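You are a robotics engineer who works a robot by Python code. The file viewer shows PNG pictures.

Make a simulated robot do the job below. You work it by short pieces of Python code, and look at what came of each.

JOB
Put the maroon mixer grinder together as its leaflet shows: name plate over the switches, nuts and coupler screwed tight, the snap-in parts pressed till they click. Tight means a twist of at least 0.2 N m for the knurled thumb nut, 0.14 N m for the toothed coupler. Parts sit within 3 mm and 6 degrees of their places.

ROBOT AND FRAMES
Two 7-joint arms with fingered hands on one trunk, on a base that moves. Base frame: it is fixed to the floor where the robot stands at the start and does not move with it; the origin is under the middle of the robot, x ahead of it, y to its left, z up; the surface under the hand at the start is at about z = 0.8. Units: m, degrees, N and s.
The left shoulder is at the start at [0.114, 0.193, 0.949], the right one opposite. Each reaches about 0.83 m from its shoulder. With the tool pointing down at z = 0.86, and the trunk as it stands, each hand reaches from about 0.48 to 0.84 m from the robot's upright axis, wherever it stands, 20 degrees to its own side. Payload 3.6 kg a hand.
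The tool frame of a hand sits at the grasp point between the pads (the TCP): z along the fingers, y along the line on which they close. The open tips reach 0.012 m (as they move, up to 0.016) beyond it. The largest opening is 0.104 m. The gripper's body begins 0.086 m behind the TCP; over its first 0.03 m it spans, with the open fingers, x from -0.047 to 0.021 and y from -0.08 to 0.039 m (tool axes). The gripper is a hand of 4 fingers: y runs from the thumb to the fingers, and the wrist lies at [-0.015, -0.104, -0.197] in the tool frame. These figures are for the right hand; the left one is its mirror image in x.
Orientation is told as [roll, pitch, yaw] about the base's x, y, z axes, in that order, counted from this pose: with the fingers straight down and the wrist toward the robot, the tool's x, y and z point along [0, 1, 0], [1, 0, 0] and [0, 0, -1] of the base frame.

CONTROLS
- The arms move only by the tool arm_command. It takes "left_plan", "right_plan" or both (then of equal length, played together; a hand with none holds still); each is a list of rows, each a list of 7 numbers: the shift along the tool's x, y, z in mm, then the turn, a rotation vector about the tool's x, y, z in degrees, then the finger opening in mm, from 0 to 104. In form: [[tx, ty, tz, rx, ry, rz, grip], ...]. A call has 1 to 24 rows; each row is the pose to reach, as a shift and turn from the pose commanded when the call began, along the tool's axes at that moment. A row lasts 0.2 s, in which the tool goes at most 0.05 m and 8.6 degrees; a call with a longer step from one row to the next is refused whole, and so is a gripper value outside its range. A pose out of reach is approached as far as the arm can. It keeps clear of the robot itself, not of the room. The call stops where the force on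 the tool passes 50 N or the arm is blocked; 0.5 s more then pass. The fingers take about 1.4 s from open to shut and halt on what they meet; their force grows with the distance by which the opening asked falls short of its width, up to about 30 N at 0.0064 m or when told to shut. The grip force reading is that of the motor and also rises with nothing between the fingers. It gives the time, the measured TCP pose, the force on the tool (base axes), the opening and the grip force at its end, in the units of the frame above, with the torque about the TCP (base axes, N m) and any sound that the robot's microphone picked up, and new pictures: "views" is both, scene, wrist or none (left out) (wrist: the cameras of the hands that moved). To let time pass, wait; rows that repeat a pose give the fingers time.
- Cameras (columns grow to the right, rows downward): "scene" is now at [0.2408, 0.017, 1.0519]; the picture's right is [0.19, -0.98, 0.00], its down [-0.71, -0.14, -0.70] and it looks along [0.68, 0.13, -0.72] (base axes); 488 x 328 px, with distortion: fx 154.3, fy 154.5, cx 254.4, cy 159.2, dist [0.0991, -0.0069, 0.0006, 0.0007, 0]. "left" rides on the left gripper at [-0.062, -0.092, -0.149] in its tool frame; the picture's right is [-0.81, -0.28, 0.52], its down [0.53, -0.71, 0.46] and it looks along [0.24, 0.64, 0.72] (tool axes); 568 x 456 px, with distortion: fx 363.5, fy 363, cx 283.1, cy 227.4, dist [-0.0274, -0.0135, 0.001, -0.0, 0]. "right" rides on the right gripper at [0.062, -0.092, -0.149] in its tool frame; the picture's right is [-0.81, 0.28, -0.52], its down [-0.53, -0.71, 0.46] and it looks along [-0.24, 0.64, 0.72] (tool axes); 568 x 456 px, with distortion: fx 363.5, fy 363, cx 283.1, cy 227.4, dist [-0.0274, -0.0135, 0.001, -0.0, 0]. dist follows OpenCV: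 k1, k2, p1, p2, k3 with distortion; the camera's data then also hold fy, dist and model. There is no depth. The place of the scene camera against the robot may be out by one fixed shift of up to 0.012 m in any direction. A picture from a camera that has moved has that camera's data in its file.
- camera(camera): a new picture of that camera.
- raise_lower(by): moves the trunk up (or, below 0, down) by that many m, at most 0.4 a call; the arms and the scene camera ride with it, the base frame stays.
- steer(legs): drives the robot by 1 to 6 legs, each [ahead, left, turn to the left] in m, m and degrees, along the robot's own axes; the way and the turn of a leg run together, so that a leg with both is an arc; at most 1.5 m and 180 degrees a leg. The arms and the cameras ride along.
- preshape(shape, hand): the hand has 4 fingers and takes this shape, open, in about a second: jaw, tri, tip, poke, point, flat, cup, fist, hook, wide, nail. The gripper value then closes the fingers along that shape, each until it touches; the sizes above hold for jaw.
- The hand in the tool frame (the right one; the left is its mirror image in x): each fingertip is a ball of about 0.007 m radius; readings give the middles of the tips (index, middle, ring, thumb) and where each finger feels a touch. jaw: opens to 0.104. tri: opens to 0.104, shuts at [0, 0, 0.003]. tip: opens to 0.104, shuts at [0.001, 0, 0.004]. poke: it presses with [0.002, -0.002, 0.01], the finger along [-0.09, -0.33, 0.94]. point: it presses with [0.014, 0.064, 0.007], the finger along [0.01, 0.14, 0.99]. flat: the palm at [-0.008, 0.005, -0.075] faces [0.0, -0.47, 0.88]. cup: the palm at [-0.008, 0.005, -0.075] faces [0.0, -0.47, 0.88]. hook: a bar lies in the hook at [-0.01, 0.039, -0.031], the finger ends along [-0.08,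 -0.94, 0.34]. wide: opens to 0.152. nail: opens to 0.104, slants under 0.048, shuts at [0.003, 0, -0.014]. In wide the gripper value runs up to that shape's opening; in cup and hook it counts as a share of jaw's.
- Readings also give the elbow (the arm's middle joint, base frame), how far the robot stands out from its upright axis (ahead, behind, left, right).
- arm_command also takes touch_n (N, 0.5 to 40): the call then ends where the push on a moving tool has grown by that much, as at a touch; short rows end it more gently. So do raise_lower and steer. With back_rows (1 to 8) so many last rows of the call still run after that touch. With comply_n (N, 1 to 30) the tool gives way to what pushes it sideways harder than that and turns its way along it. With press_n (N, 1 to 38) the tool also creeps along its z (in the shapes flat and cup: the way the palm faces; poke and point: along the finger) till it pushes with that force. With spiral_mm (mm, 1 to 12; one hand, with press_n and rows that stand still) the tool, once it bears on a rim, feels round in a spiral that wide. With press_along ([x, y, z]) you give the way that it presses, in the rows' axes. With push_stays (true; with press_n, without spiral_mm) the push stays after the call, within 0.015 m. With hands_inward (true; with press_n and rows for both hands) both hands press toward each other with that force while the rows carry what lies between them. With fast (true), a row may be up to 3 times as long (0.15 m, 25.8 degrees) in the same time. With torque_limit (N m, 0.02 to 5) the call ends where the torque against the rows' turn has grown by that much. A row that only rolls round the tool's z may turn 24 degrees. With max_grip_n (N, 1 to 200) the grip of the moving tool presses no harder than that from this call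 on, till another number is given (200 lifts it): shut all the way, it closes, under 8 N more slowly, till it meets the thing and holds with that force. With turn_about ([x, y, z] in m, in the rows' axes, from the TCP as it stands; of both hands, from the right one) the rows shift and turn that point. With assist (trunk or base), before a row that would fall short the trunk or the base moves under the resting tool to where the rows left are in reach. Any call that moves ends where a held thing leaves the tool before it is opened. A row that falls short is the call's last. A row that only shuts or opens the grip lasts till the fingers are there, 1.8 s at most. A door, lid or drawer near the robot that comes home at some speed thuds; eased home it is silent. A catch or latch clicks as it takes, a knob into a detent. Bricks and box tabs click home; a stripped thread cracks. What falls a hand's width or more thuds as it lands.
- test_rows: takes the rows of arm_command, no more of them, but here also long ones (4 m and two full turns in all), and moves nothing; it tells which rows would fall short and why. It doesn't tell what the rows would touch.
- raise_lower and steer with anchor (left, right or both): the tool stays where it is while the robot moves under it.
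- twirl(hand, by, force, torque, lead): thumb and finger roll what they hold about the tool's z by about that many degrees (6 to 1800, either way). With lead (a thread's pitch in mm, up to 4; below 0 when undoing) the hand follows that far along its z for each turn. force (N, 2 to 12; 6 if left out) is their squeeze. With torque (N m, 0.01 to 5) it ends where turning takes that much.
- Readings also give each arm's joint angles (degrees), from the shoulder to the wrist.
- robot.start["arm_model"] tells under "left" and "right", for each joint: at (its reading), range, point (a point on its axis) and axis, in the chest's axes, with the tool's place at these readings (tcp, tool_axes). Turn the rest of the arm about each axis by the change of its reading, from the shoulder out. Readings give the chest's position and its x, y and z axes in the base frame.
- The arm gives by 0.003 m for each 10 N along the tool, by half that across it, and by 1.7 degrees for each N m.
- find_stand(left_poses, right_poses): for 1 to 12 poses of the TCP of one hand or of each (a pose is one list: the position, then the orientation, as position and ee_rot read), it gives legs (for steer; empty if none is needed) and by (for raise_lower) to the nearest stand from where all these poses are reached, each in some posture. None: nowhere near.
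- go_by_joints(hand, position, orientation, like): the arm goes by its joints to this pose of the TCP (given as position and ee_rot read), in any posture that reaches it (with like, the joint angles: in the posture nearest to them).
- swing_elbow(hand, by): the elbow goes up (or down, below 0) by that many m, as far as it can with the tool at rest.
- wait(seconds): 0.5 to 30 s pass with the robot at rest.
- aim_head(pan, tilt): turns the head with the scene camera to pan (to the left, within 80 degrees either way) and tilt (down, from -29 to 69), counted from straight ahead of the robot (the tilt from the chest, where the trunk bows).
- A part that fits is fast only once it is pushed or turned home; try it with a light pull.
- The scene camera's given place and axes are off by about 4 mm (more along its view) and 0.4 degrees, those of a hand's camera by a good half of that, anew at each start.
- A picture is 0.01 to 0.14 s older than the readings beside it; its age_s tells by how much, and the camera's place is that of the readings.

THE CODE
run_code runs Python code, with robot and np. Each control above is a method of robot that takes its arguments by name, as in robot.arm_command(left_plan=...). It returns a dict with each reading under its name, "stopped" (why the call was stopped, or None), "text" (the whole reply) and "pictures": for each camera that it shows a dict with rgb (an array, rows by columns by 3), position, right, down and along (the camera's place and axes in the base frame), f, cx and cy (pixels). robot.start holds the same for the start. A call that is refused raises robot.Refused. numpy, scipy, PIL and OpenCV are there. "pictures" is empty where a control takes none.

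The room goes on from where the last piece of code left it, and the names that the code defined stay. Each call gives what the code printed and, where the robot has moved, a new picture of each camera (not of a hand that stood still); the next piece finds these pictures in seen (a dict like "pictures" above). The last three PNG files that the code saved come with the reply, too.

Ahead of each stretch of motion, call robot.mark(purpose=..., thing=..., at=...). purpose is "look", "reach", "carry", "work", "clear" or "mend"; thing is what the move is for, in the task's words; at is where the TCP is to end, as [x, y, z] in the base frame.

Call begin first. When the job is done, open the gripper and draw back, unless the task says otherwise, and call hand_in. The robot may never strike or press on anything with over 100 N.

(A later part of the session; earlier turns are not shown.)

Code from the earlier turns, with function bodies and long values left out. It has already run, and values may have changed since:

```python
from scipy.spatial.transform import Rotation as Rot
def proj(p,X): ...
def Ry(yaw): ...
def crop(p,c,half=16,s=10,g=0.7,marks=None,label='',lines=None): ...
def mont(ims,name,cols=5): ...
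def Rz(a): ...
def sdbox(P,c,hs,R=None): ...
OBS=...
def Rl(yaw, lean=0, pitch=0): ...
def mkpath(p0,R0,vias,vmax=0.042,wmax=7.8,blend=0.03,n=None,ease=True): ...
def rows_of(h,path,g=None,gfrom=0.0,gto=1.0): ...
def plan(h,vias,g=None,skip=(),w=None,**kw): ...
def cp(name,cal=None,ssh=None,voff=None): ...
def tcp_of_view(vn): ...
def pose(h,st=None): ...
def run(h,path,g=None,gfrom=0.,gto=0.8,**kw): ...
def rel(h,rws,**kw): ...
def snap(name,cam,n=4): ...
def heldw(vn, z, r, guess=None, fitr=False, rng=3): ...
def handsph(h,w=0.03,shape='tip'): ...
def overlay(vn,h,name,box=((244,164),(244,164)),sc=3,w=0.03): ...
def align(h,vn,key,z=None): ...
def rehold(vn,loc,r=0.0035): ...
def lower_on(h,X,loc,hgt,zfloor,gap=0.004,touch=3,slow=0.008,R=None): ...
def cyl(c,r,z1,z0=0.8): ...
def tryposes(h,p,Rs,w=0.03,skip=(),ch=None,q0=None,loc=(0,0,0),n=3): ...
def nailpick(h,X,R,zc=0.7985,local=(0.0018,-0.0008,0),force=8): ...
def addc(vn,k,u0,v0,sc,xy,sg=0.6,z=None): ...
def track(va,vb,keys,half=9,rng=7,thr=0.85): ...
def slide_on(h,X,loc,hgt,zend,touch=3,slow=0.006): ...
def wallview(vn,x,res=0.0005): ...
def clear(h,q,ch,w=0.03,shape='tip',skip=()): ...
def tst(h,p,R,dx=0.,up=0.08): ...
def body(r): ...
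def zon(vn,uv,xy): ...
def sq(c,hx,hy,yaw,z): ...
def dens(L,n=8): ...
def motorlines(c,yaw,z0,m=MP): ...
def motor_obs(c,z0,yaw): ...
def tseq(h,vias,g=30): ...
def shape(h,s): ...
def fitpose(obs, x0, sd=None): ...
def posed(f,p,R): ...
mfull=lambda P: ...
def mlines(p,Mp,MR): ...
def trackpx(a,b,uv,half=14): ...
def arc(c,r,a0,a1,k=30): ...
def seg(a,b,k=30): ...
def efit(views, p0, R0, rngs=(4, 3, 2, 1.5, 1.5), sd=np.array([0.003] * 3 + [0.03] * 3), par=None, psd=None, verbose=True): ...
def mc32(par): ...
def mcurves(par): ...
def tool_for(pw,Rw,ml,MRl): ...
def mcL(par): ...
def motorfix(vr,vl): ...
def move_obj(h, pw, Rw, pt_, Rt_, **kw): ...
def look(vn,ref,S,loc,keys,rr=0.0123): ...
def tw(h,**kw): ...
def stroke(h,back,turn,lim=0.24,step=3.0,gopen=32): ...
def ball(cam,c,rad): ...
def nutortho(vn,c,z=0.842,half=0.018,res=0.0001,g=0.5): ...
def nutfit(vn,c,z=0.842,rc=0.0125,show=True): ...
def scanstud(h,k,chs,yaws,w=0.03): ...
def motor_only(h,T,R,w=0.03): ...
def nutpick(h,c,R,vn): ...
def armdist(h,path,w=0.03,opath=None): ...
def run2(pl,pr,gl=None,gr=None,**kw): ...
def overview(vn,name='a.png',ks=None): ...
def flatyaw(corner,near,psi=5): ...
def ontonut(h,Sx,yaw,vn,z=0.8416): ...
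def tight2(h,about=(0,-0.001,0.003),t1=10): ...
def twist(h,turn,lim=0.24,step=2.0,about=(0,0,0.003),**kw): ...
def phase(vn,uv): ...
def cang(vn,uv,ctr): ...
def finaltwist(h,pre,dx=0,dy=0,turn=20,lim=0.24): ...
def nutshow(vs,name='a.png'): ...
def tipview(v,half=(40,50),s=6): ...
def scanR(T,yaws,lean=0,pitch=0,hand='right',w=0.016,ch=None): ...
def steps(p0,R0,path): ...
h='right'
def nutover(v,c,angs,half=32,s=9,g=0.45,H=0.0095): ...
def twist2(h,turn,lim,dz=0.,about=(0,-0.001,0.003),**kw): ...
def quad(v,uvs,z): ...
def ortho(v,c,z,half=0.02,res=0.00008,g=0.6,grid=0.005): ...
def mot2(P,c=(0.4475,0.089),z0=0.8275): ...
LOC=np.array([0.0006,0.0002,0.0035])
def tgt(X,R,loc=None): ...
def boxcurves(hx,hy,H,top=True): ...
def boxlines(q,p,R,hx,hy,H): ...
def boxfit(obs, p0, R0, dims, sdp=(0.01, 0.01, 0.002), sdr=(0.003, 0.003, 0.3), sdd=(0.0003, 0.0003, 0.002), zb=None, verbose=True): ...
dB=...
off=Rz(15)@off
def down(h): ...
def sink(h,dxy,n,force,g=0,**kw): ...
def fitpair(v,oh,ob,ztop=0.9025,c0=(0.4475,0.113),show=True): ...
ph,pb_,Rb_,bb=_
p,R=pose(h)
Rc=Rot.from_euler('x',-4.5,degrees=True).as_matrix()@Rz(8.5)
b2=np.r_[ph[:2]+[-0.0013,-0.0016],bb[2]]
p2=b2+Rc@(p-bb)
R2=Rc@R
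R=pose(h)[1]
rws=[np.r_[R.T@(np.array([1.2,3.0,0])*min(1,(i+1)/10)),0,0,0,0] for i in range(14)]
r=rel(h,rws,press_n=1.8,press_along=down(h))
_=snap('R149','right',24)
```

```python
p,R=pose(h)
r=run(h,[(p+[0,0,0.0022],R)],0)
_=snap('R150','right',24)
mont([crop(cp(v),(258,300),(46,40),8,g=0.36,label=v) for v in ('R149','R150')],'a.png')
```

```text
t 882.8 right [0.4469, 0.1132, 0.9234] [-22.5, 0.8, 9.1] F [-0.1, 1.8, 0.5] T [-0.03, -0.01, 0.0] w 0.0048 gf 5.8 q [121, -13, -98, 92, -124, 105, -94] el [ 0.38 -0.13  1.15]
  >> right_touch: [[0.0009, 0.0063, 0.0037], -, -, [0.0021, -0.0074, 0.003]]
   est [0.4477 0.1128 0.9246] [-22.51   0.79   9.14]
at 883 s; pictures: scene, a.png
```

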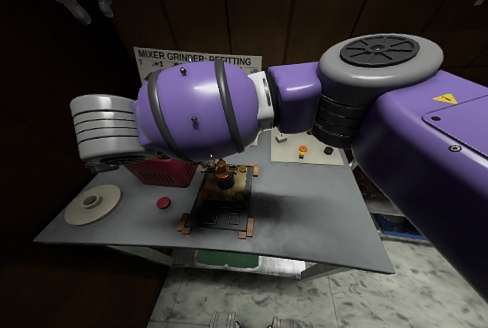

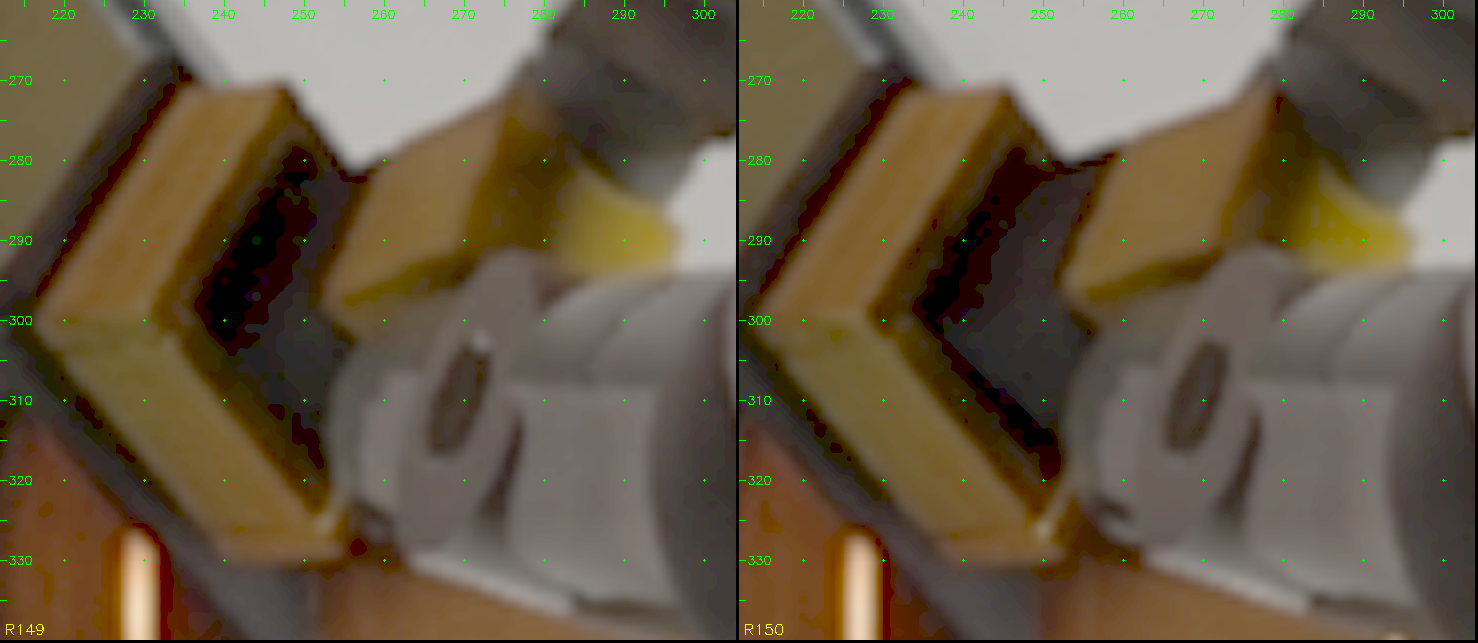

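```python
_=fitpair('R150',[(1,1,0,245.5,270.7),(-1,1,0,228.3,299.7),(-1,1,1,213,301),(1,1,1,232.5,271.7),(-1,-1,1,237.3,330.3),(-1,-1,0,253,329.3)],[(1,1,0,279.3,270.7),(1,-1,0,297,292),(-1,1,0,271.3,292),(1,1,.55,259,279.3),(-1,1,.55,251.5,297.5),(-1,1,1,237.3,302)])
```

```text
box top [0.4485 0.1129 0.9025] rpy [0.1 0.  0.7] dims [21.5 23.3 10.7] rms 0.55
box top [0.4488 0.1147 0.9274] rpy [-4.8  5.8  3.2] dims [13.  15.4 23.2] rms 0.60
TCP [0.448  0.113  0.9245] bottom [0.4466 0.1126 0.9044] holder-bottom [ 1.9  0.3 -1.9]
at 883 s; pictures: a.png
```

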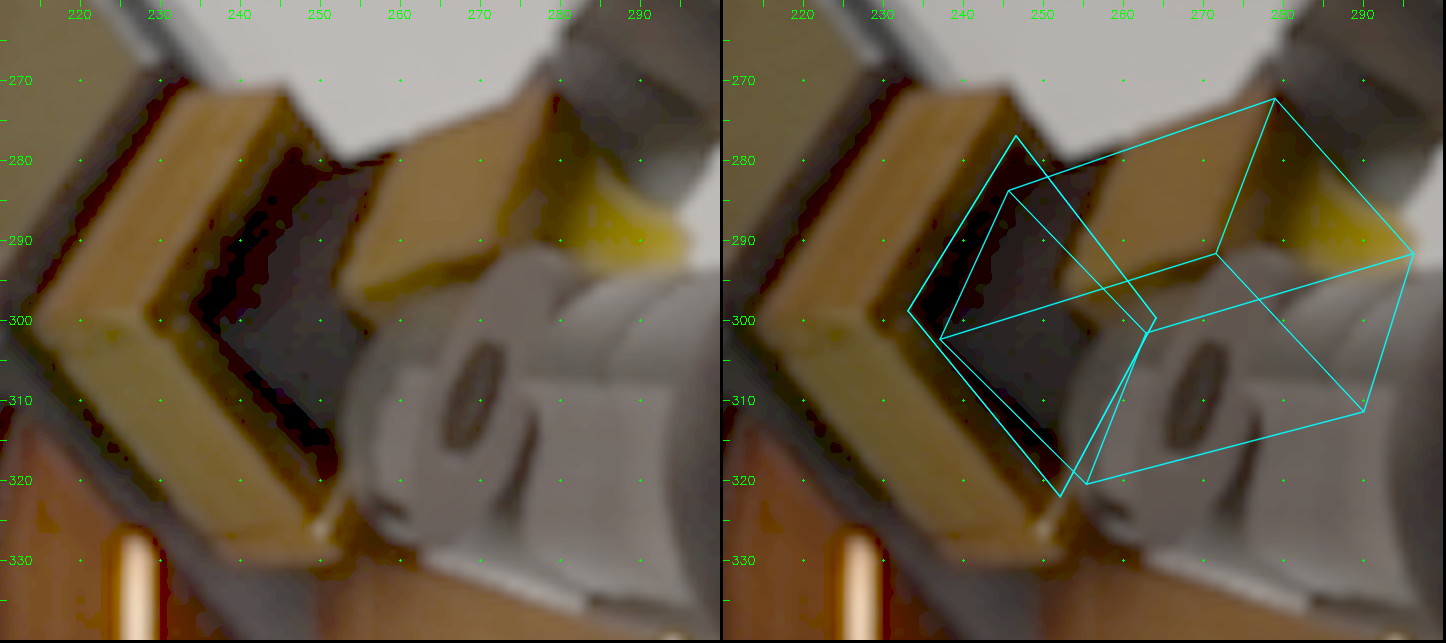

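```python
robot.mark(purpose='carry',thing='brush',at=[0.449,0.1125,0.913])
p,R=pose(h)
d=np.array([0.0011,-0.0003,0])
r=run(h,[(p+d+[0,0,-z],R) for z in (0.0003,0.0015,0.003,0.0045,0.006)],0,touch_n=1.5)
_=snap('R151','right',24)
mont([crop(cp(v),(258,300),(46,40),8,g=0.36,label=v) for v in ('R150','R151')],'a.png')
```

```text
STOP: stopped in row 4 (right hand): the force on the tool changed by as much as was asked; the commanded pose now lies on the row's line, as far along as the tool got
t 884.0 right [0.4474, 0.1136, 0.9233] [-22.5, 0.8, 9.1] F [-0.8, 0.7, 0.8] T [0.0, 0.05, -0.04] w 0.0048 gf 6.1 q [121, -13, -98, 92, -124, 104, -94] el [ 0.38 -0.13  1.15]
  >> right_touch: [[0.0004, 0.0074, 0.0039], -, -, [0.0022, -0.0072, 0.0028]]
   est [0.448  0.1131 0.9234] [-22.5    0.76   9.16]
at 884 s; pictures: scene, a.png
```

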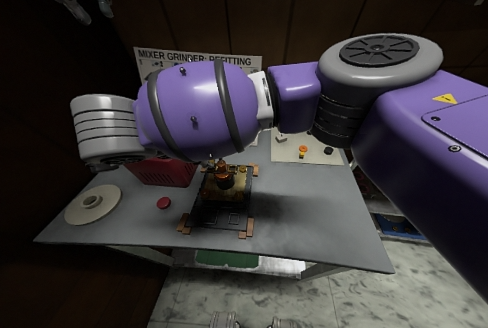

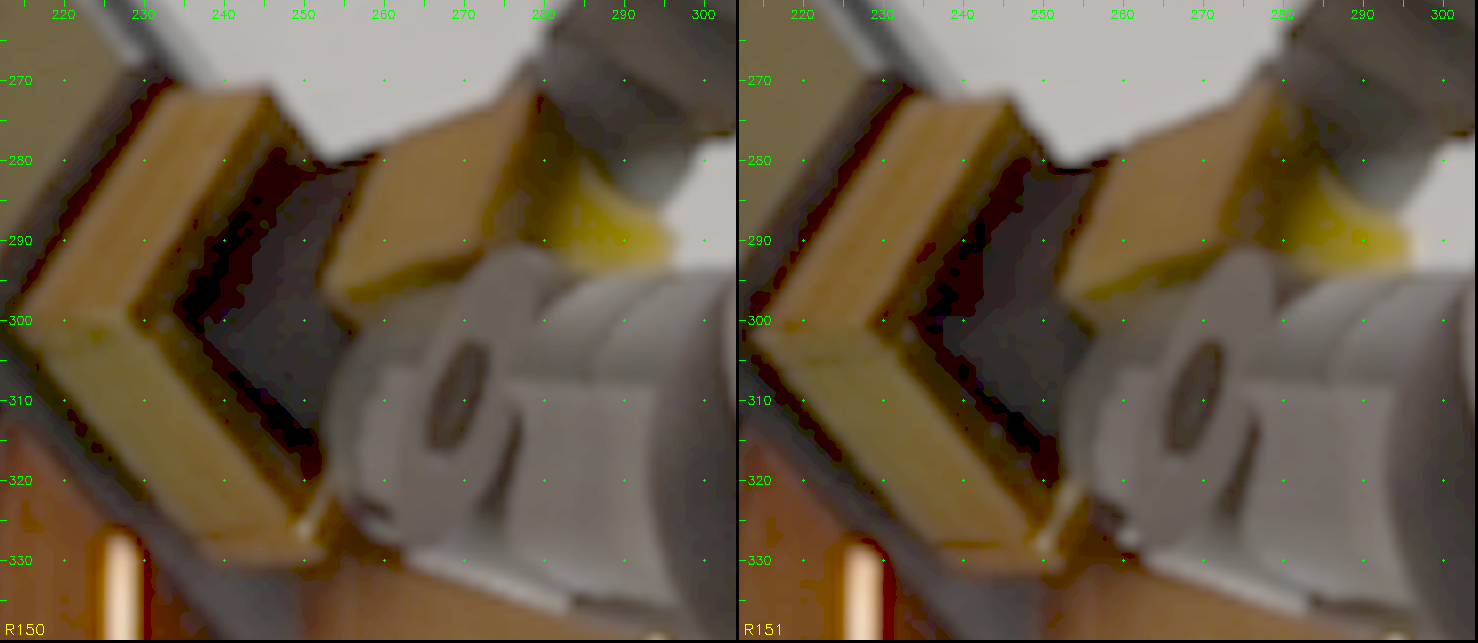

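```python
off=off-[0,0,0.0012]+np.array([0.0006,-0.0011,0])
_=fitpair('R151',[(1,1,0,245.8,271.8),(-1,1,0,228.5,301),(-1,1,1,213.3,302.3),(1,1,1,232.7,272.7),(-1,-1,1,237.5,331.5),(-1,-1,0,253,330.5)],[(1,1,0,279.3,270.7),(1,-1,0,297,292),(-1,1,0,271.3,292),(1,1,.55,259,279.3),(-1,1,.55,251.5,297.5),(-1,1,1,237.3,302)],show=False)
p,R=pose(h)
d=np.array([0.0002,0.0015,0])
r=run(h,[(p+[0,0,0.0015],R),(p+d+[0,0,0.0015],R),(p+d+[0,0,0.001],R)],0)
_=snap('R152','right',24)
mont([crop(cp(v),(258,300),(46,40),8,g=0.36,label=v) for v in ('R151','R152')],'a.png')
```

```text
box top [0.4474 0.1133 0.9024] rpy [0.1 0.  0.7] dims [21.4 23.2 10.6] rms 0.55
box top [0.4495 0.1144 0.9257] rpy [-4.8  5.9  3.2] dims [13.  15.4 23.2] rms 0.62
TCP [0.4481 0.1132 0.9235] bottom [0.4472 0.1124 0.9027] holder-bottom [ 0.2  0.9 -0.3]
t 885.0 right [0.4485, 0.1143, 0.9255] [-22.5, 0.8, 9.1] F [-1.1, -0.3, 0.0] T [-0.04, 0.02, 0.01] w 0.0048 gf 5.9 q [121, -13, -98, 92, -124, 104, -95] el [ 0.38 -0.13  1.15]
  >> right_touch: [[0.0008, 0.0074, 0.0035], -, -, [0.0022, -0.0068, 0.0029]]
   est [0.4484 0.1146 0.9248] [-22.5    0.77   9.16]
at 885 s; pictures: scene, a.png
```

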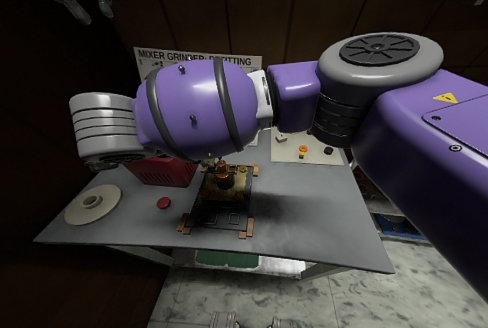

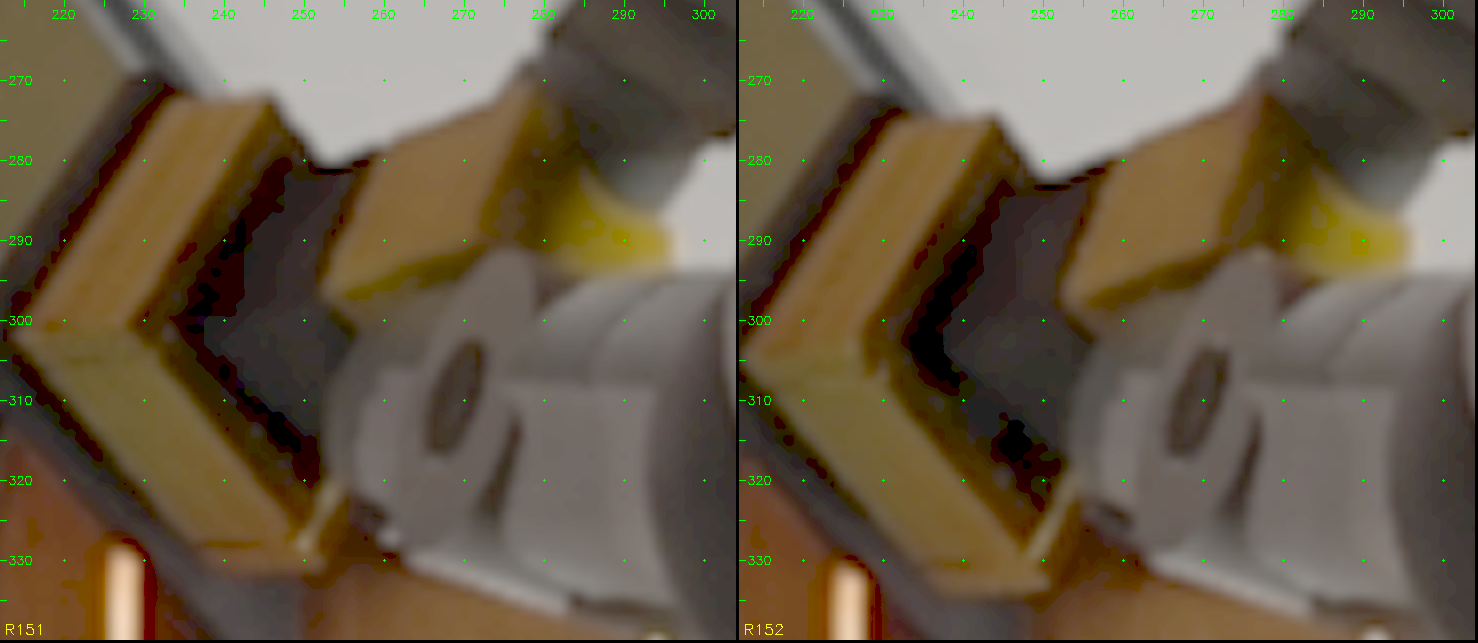

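```python
p,R=pose(h)
d=np.array([-0.0003,0.0002,0])
r=run(h,[(p+d+[0,0,-z],R) for z in (0.0008,0.002,0.0035,0.005,0.0065)],0,touch_n=2)
_=snap('R153','right',24)
mont([crop(cp(v),(258,300),(46,40),8,g=0.36,label=v) for v in ('R152','R153')],'a.png')
```

```text
STOP: stopped in row 5 (right hand): the force on the tool changed by as much as was asked; the commanded pose now lies on the row's line, as far along as the tool got
t 886.7 right [0.4492, 0.1156, 0.9203] [-22.5, 0.8, 9.1] F [-1.9, -0.2, -0.1] T [0.05, 0.02, -0.01] w 0.0048 gf 6.0 q [121, -13, -98, 91, -124, 104, -94] el [ 0.38 -0.12  1.15]
  >> right_touch: [[0.0019, 0.0071, 0.0047], -, -, [0.0021, -0.007, 0.0033]]
   est [0.4485 0.1148 0.9203] [-22.5    0.77   9.16]
at 887 s; pictures: scene, right, a.png
```

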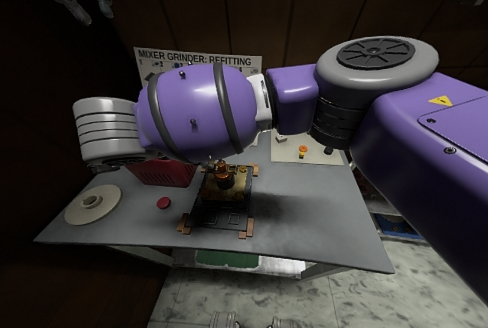

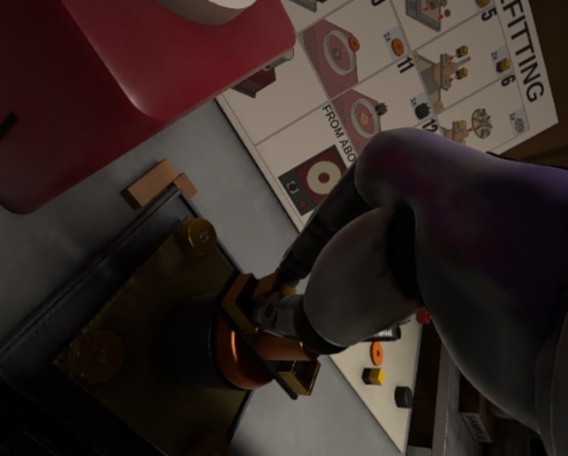

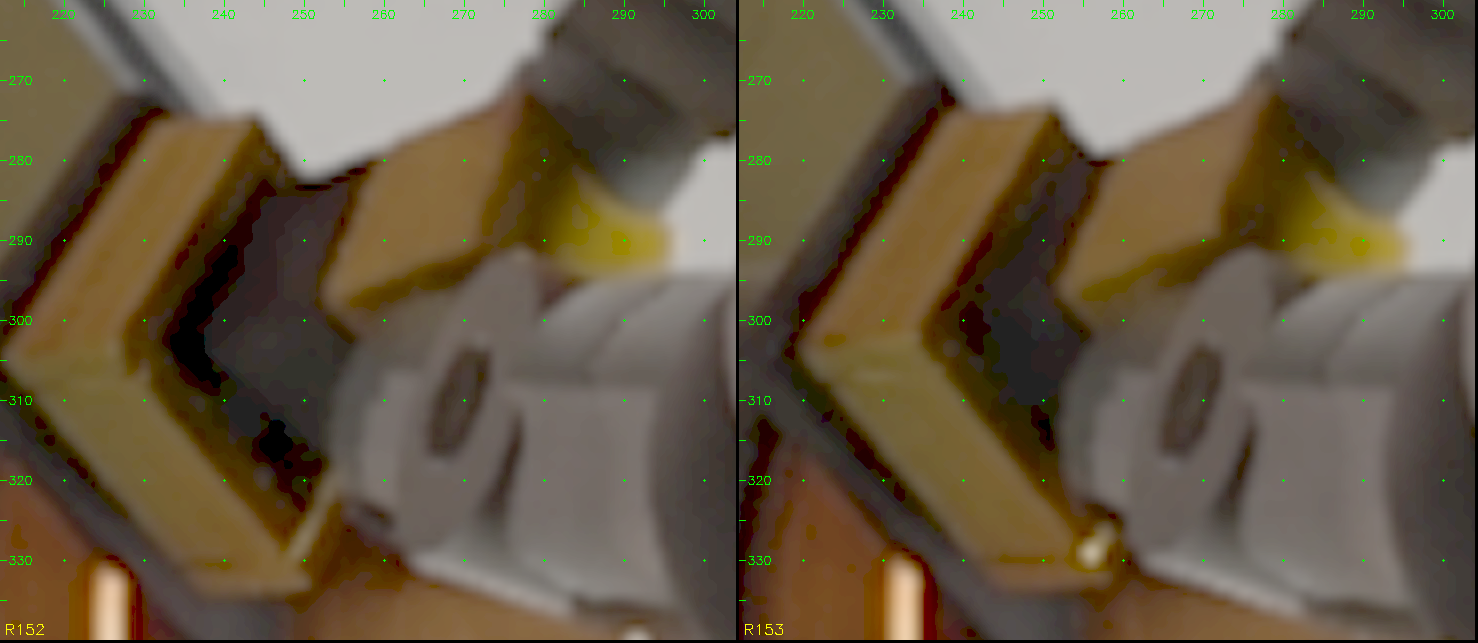

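```python
p,R=pose(h)
Rc=Rz(-2)@Rot.from_euler('xy',[4,-4],degrees=True).as_matrix()
b=np.array([p[0]-0.001,p[1]-0.0008,0.901]);p2=b+Rc@(p-b);R2=Rc@R
rws=rows_of(h,mkpath(p,R,[(p2,R2)],n=3,ease=False),0)
rws=rws+[rws[-1]]*12
r=rel(h,rws,press_n=3,press_along=down(h));print(r['right_fingertips'])
_=snap('R154','right',16)
mont([crop(cp(v),(262,300),(46,40),8,g=0.36,label=v) for v in ('R153','R154')],'a.png')
```

```text
t 889.8 right [0.4484, 0.115, 0.9162] [-19.0, -3.9, 7.4] F [-0.1, 0.5, 5.1] T [0.01, -0.06, -0.02] w 0.003 gf 6.6 q [120, -12, -100, 96, -128, 104, -87] el [ 0.38 -0.13  1.15]
  >> right_touch: [[0.0009, 0.0047, 0.0045], -, -, [0.0002, -0.0102, 0.0054]]
   est [0.4484 0.115  0.9162] [-19.   -3.9   7.4]
[[0.0011, 0.007, 0.0043], [-0.0083, -0.0019, -0.0578], [-0.026, -0.0039, -0.0666], [0.0006, -0.0109, 0.0034]]
at 890 s; pictures: scene, right, a.png
```

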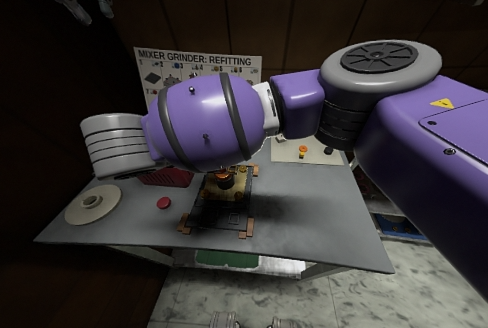

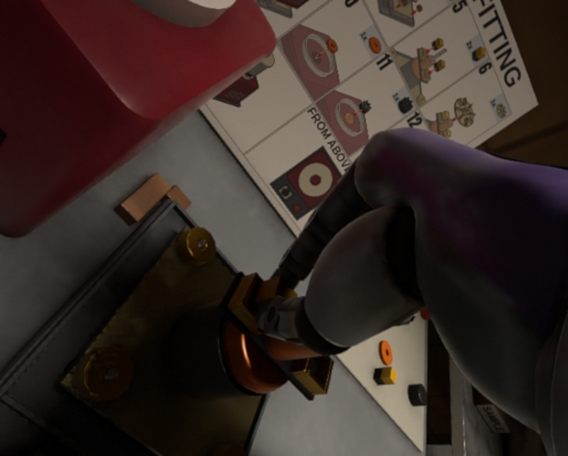

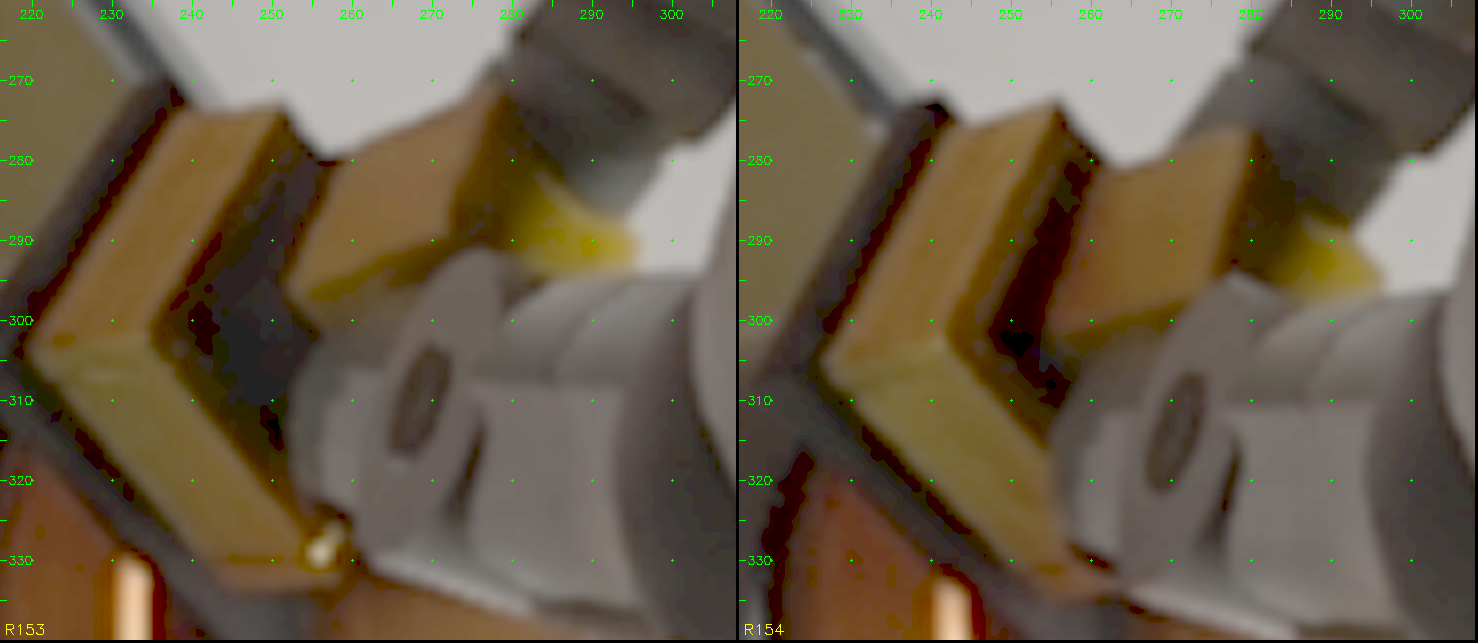

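```python
robot.mark(purpose='work',thing='brush',at=[0.442,0.114,0.927])
r=rel(h,[[0,0,0,0,0,0,24]])
p,R=pose(h)
R2=Rl(3,-18)
r=run(h,[(p+[0,0,0.008],R),(p+[0,0,0.018],R),(p+[-0.002,0,0.023],R2)],24)
_=snap('R155','right',16)
mont([crop(cp('R155'),(250,305),(55,45),10,g=0.45)],'a.png')
```

```text
t 890.9 right [0.449, 0.1112, 0.9143] [-19.1, -3.9, 7.4] F [-0.8, 0.1, 0.0] T [0.02, 0.04, 0.01] w 0.0248 gf 0.1 q [120, -12, -100, 96, -128, 104, -87] el [ 0.38 -0.13  1.15]
   est [0.4491 0.1137 0.9155] [-19.06  -3.91   7.39]
t 891.8 right [0.4477, 0.1139, 0.9358] [-18.1, -0.1, 3.0] F [-0.3, -0.3, 0.0] T [-0.01, 0.03, -0.02] w 0.025 gf 0.1 q [119, -12, -94, 92, -125, 108, -89] el [ 0.38 -0.13  1.15]
   est [0.4472 0.1137 0.9378] [-18.02  -0.02   3.  ]
at 892 s; pictures: scene, right, a.png
```

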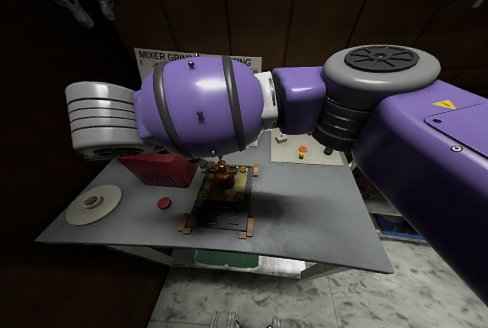

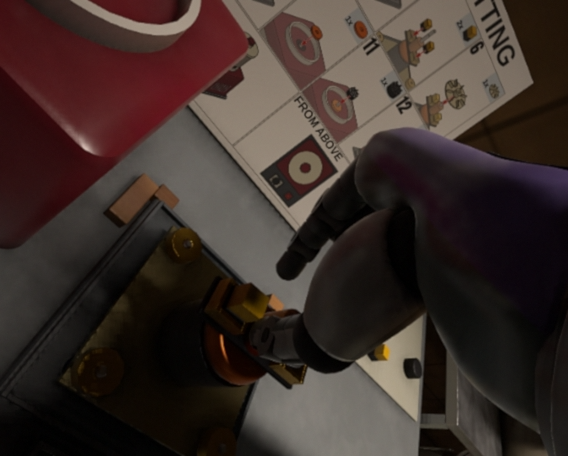

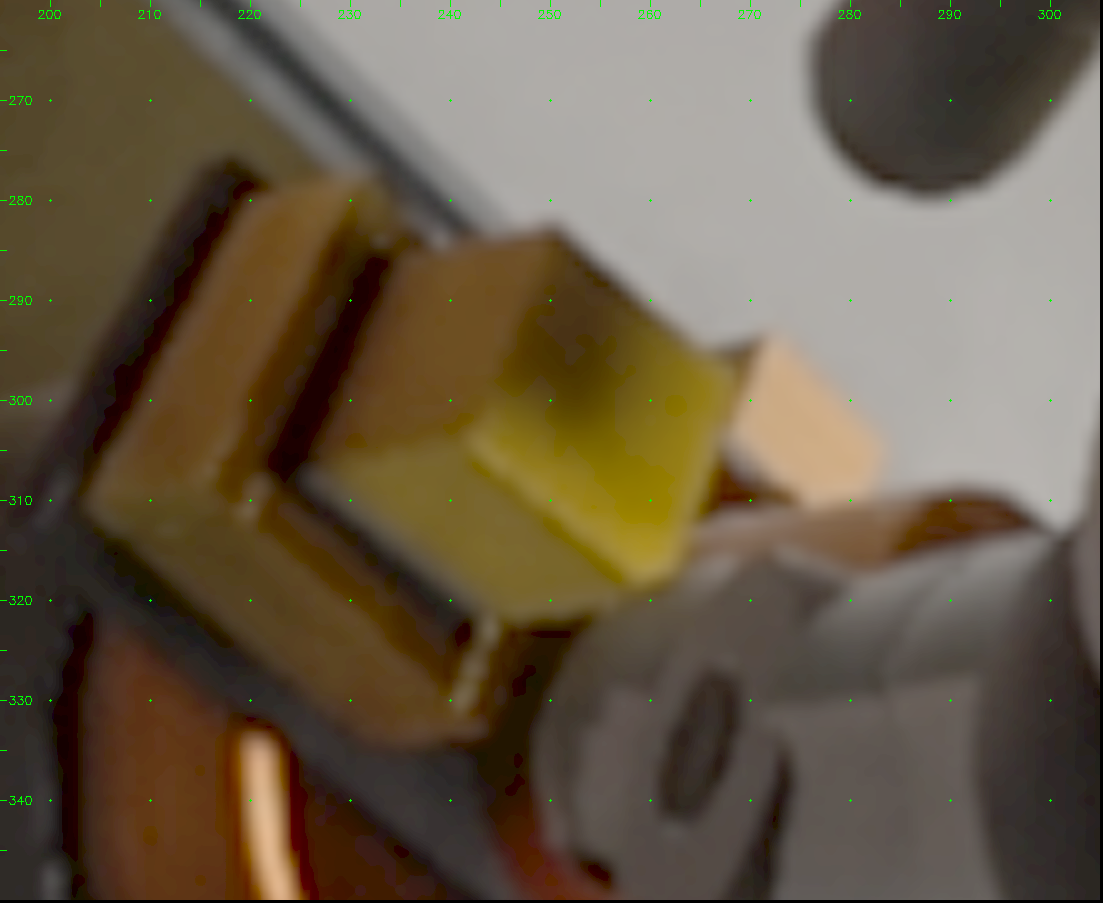

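```python
q=cp('R155')
ph,_,_=boxfit([(q,[(1,1,0,231.5,277.3),(-1,1,0,216.7,309.5),(-1,1,1,203,311),(1,1,1,220,279.3),(-1,-1,1,231,335),(-1,-1,0,245,333)])],(0.448,0.113,0.9025),Rz(0.5),(0.0108,0.0117,0.0102),sdp=(.01,.01,.0002),sdr=(.003,.003,.01),sdd=(.0001,.0001,.0004))
pt,_,_=boxfit([(q,[(1,1,0,250.3,282.3),(1,-1,0,269,297.7),(-1,-1,0,260,318.7),(-1,1,0,241.8,303.3),(-1,1,.55,225,307),(1,1,.55,234.3,286)])],np.r_[ph[:2],0.916],Rz(0.5),(0.0065,0.0076,0.0232),sdp=(.0004,.0004,.01),sdr=(.02,.02,.05),sdd=(.0001,.0001,.0004))
p,R=pose(h)
tipL=np.array([0.001,0.004,0.004])
T1=np.r_[ph[:2],pt[2]+0.008+0.005]-R@tipL;print(p,T1)
r=rel(h,[np.r_[R.T@(T1-p)*1000*[0.6],0,0,0,8],np.r_[R.T@(T1-p)*1000,0,0,0,0]],max_grip_n=8);print(r['right_fingertips'])
r=sink(h,(0,0),14,12)
_=snap('R156','right',8)
mont([crop(cp('R156'),(260,300),(55,45),10,g=0.45)],'a.png')
```

```text
box top [0.449  0.1119 0.9025] rpy [ 0.1 -0.   0.7] dims [21.7 23.4 10.8] rms 0.57
box top [0.4492 0.1123 0.9168] rpy [ 0.  -0.4  3.3] dims [13.2 15.2 23.5] rms 0.42
[0.4473 0.1139 0.9376] [0.445  0.112  0.9339]
t 893.3 right [0.4443, 0.1132, 0.9323] [-18.2, 0.0, 3.0] F [-0.6, 0.6, 0.2] T [-0.02, 0.01, -0.01] w 0.0 gf 8.5 q [119, -12, -94, 93, -125, 108, -89] el [ 0.38 -0.13  1.15]
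   est [0.4449 0.1122 0.9336] [-18.07  -0.04   3.  ]
[[0.0017, 0.0036, 0.0043], [-0.009, -0.0031, -0.0492], [-0.0247, -0.0067, -0.0575], [0.0006, -0.0054, 0.0032]]
t 896.3 right [0.4448, 0.1123, 0.9304] [-18.1, -0.6, 2.9] F [0.4, -0.8, 11.2] T [-0.02, -0.13, 0.0] w 0.0 gf 8.0 q [119, -12, -95, 93, -126, 108, -88] el [ 0.38 -0.13  1.15]
  >> right_touch: [[0.003, 0.003, 0.0081], -, -, -]
  >> heard: snap
   est [0.4448 0.1123 0.9304] [-18.1  -0.6   2.9]
[0.002, 0.0031, 0.0038] [-0.0006, -0.0053, 0.0028]
at 896 s; pictures: scene, right, a.png
```

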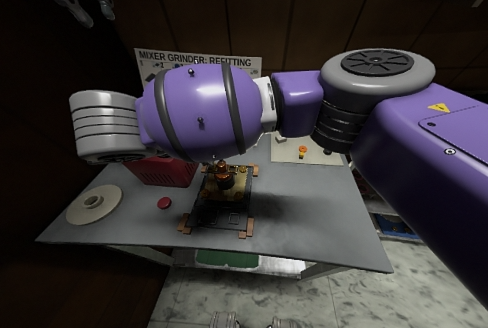

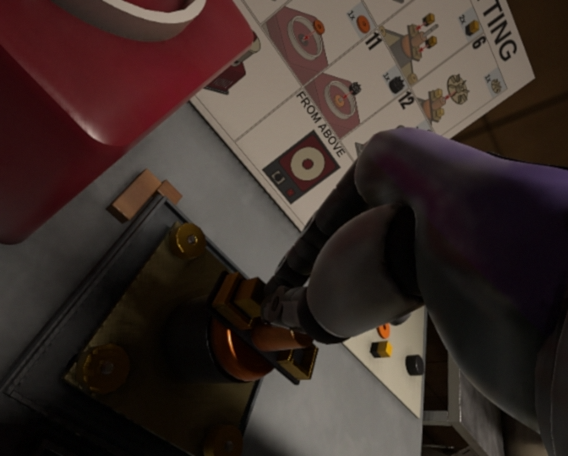

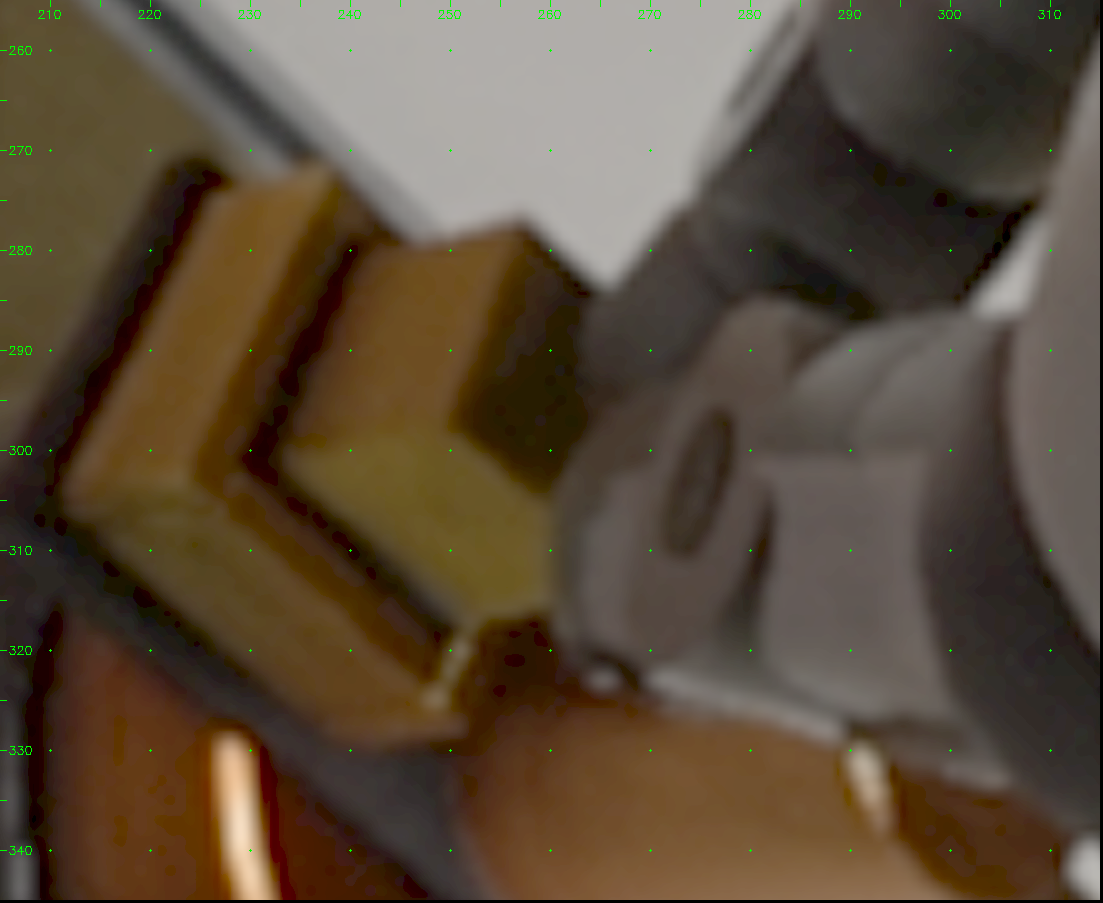

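```python
OBS['brL']=lambda P:sdbox(P,(0.4485,0.114,0.905),(0.0066,0.0077,0.012))
p,R=pose(h)
Rb=Ry(-95.5);Xb=np.array([0.5935,-0.1685,0.8235]);Tb=tgt(Xb,Rb)
path=plan(h,[(p+[0,0.004,0.04],R),(np.array([0.455,0.105,1.015]),Rl(-3,-14)),(np.array([0.50,-0.02,1.0]),Rl(-40,-6)),(np.array([0.585,-0.16,0.91]),Ry(-90)),(Tb+[0,0,0.032],Rb)],22,skip=('brL',))
print(steps(p,R,path), min(x[0] for x in armdist(h,path,0.02)))
```

```text
check right 17 rows; unreach [] clear [(0.019, 'b1', 'row16', 's4'), (0.019, 'motor', 'row0', 's4'), (0.048, 'wa', 'row16', 's0')] q [ 114.   13.  -99.   64. -111.  109.  -34.]
every row is in reach
(np.float64(0.038), np.float64(7.3)) 0.069
at 896 s; pictures: scene
```

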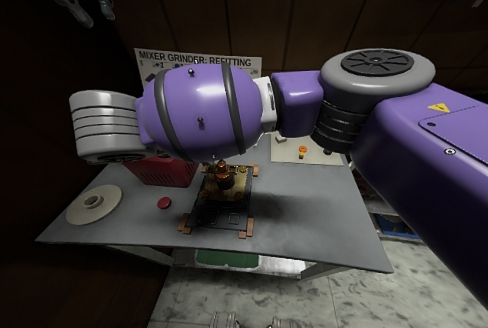

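```python
robot.mark(purpose='reach',thing='brush',at=Tb.tolist())
r=run(h,path,23,gfrom=0.2,max_grip_n=6)
_=snap('R157','right',10)
q=cp('R157');pb=np.array([0.5935,-0.1685,0.828])
u=proj(q,pb[None]-[0,0,0.01])[0]
mont([crop(q,u,42,8,g=0.6),crop(q,u,42,8,g=0.6,lines=boxlines(q,pb,Rz(-95.5),0.0065,0.0076,0.023))],'a.png')
```

```text
t 900.2 right [0.5919, -0.1692, 0.8532] [-0.4, 0.0, -95.6] F [-0.3, -0.7, 0.3] T [-0.05, 0.01, -0.01] w 0.0214 gf 0.1 q [122, 11, -116, 64, -96, 100, -32] el [ 0.39 -0.25  1.15]
   !! pose off from the expected by [-1.  -1.  -5.8]
   est [ 0.5919 -0.1692  0.8533] [ -0.34   0.   -95.58]
at 900 s; pictures: scene, right, a.png
```

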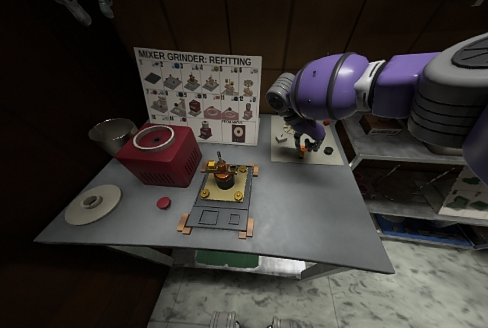

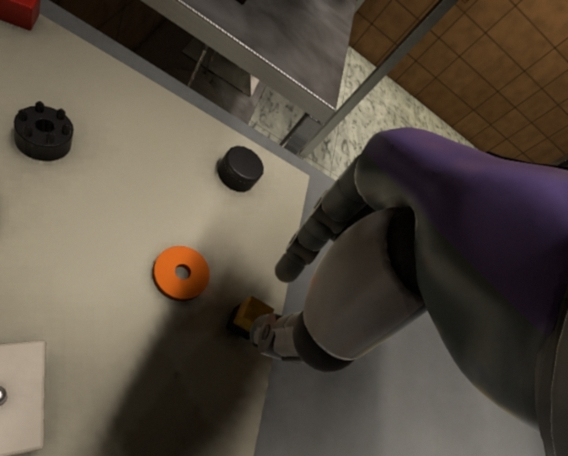

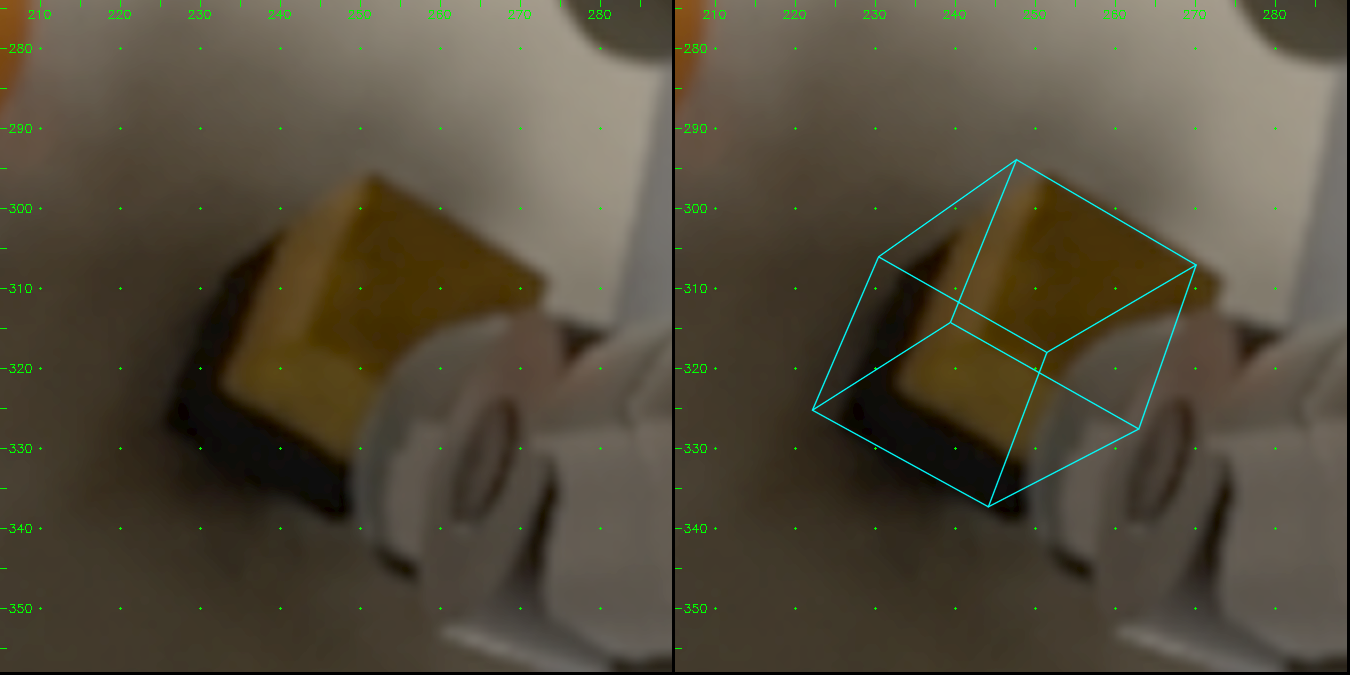

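```python
o157=(q,[(1,1,0,251.7,295.7),(1,-1,0,274,309),(-1,1,0,242.5,316.5),(1,1,1,233,308),(-1,1,1,225.3,327),(-1,-1,1,247,339)])
pb,Rbr,_=boxfit([o157],(0.5935,-0.1685,0.828),Rz(-95.5),(0.0065,0.0076,0.023),sdp=(.01,.01,.01),sdd=(.0002,.0002,.0005),zb=0.805)
yb=Rot.from_matrix(Rbr).as_euler('xyz',degrees=True)[2]
Rb=Ry(0.5*(yb-95.5));Tb=tgt(np.r_[pb[:2],0.8237],Rb)
r=run(h,[(Tb+[0,0,z],Rb) for z in(0.019,0.011,0.005,0.0015,0)],23)
_=snap('R158','right',8)
mont([tipview('R158',(45,50),8)],'a.png');print(pose(h)[0]+Rb@LOC)
```

```text
box top [ 0.5913 -0.1681  0.8284] rpy [  0.   -0.  -95.8] dims [13.1 15.3 23.3] rms 0.30
t 901.5 right [0.5899, -0.1667, 0.8263] [-0.4, 0.0, -95.3] F [0.2, 0.2, 0.6] T [0.0, -0.01, 0.02] w 0.0214 gf 0.0 q [119, 10, -117, 63, -97, 98, -31] el [ 0.4  -0.25  1.13]
   est [ 0.5905 -0.1675  0.8269] [ -0.13  -0.   -95.53]
[ 0.5915 -0.1672  0.8234]
at 902 s; pictures: scene, right, a.png
```

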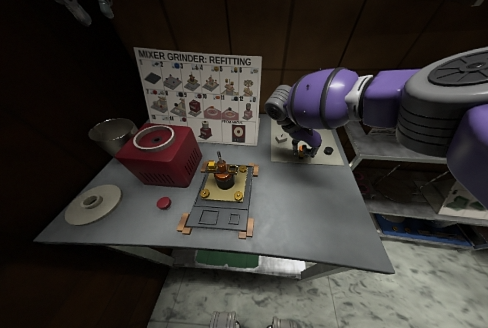

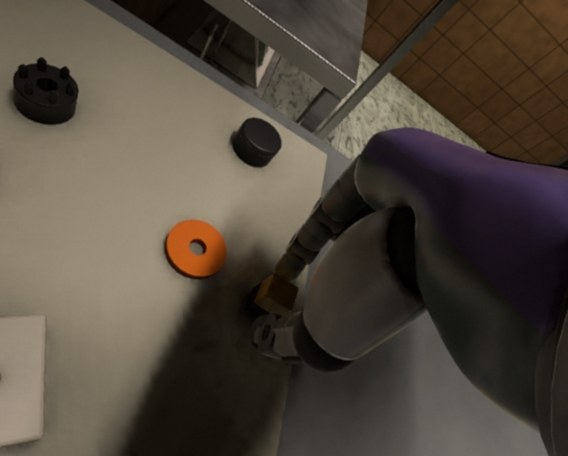

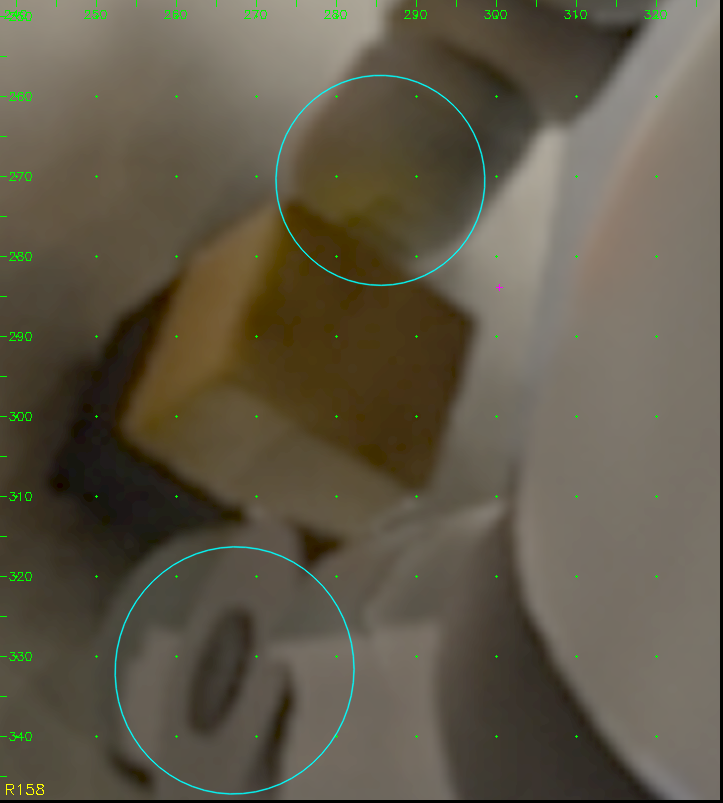

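```python
o158=(cp('R158'),[(1,1,0,274,272.5),(1,-1,0,297.8,288),(-1,-1,0,291.5,309.5),(-1,1,0,266.5,294.5),(1,1,1,253,288),(-1,1,1,244.3,308.7)])
pb,Rbr,_=boxfit([o158],pb,Rz(-95.5),(0.0065,0.0076,0.023),sdp=(.01,.01,.01),sdd=(.0002,.0002,.0005),zb=0.805)
p,R=pose(h);e=R.T@(pb-p)*1000;print('in tool',e.round(1))
assert abs(e[0]-0.6)<2.2 and abs(e[1])<2.5
r=rel(h,[[0,0,0,0,0,0,0]],max_grip_n=6);print(r['right_fingertips'])
_=snap('R159','right',8)
del OBS['b1']
p,R=pose(h);Rh=Ry(0.7)
offT=np.array([e[0]/1000,0,e[2]/1000]);off=Rh@offT;print(off)
Th=np.array([0.4485,0.0575,0.904+0.012+0.0233])-off
path=plan(h,[(p+[0,0,0.05],R),(np.array([0.52,-0.06,0.975]),Ry(-45)),(Th+[0,-0.008,0.035],Ry(-3)),(Th,Rh)],0,w=0.008,vmax=0.04)
print(steps(p,R,path), min(x[0] for x in armdist(h,path,0.008)))
for pp,RR in path[-6:]: print(pp.round(3),mot2((pp+off-[0,0,0.023])[None]).round(3))
mont([tipview('R159',(45,50),8)],'a.png')
```

```text
box top [ 0.5914 -0.1689  0.8284] rpy [  0.    0.  -95.6] dims [13.1 15.2 23.3] rms 0.25
in tool [ 0.7  1.9 -1.5]
t 902.8 right [0.5899, -0.1667, 0.8263] [-0.4, 0.0, -95.3] F [1.5, -0.7, -0.3] T [-0.03, -0.02, 0.0] w 0.0099 gf 5.8 q [119, 10, -117, 63, -97, 98, -31] el [ 0.4  -0.25  1.13]
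  >> right_touch: [[0.0009, 0.0066, 0.0035], -, -, [0.0002, -0.0054, 0.0029]]
   est [ 0.5907 -0.1669  0.8268] [ -0.23   0.01 -95.45]
[[0.0005, 0.0115, 0.004], [-0.0087, -0.0032, -0.0522], [-0.0247, -0.007, -0.0603], [0.0, -0.0121, 0.0031]]
[-0.      0.0007  0.0015]
check right 16 rows; unreach [] clear [(0.017, 'motor', 'row15', 's4'), (0.038, 'wa', 'row0', 's0'), (0.045, 'brL', 'row15', 's4')] q [ 137.    6. -108.  115. -116.   81.  -66.]
every row is in reach
(np.float64(0.032), np.float64(7.5)) 0.152
[ 0.489 -0.012  0.974] [0.085]
[0.476 0.007 0.974] [0.067]
[0.463 0.026 0.973] [0.054]
[0.452 0.045 0.97 ] [0.04]
[0.449 0.054 0.95 ] [0.024]
[0.449 0.057 0.938] [0.014]
at 903 s; pictures: scene, right, a.png
```

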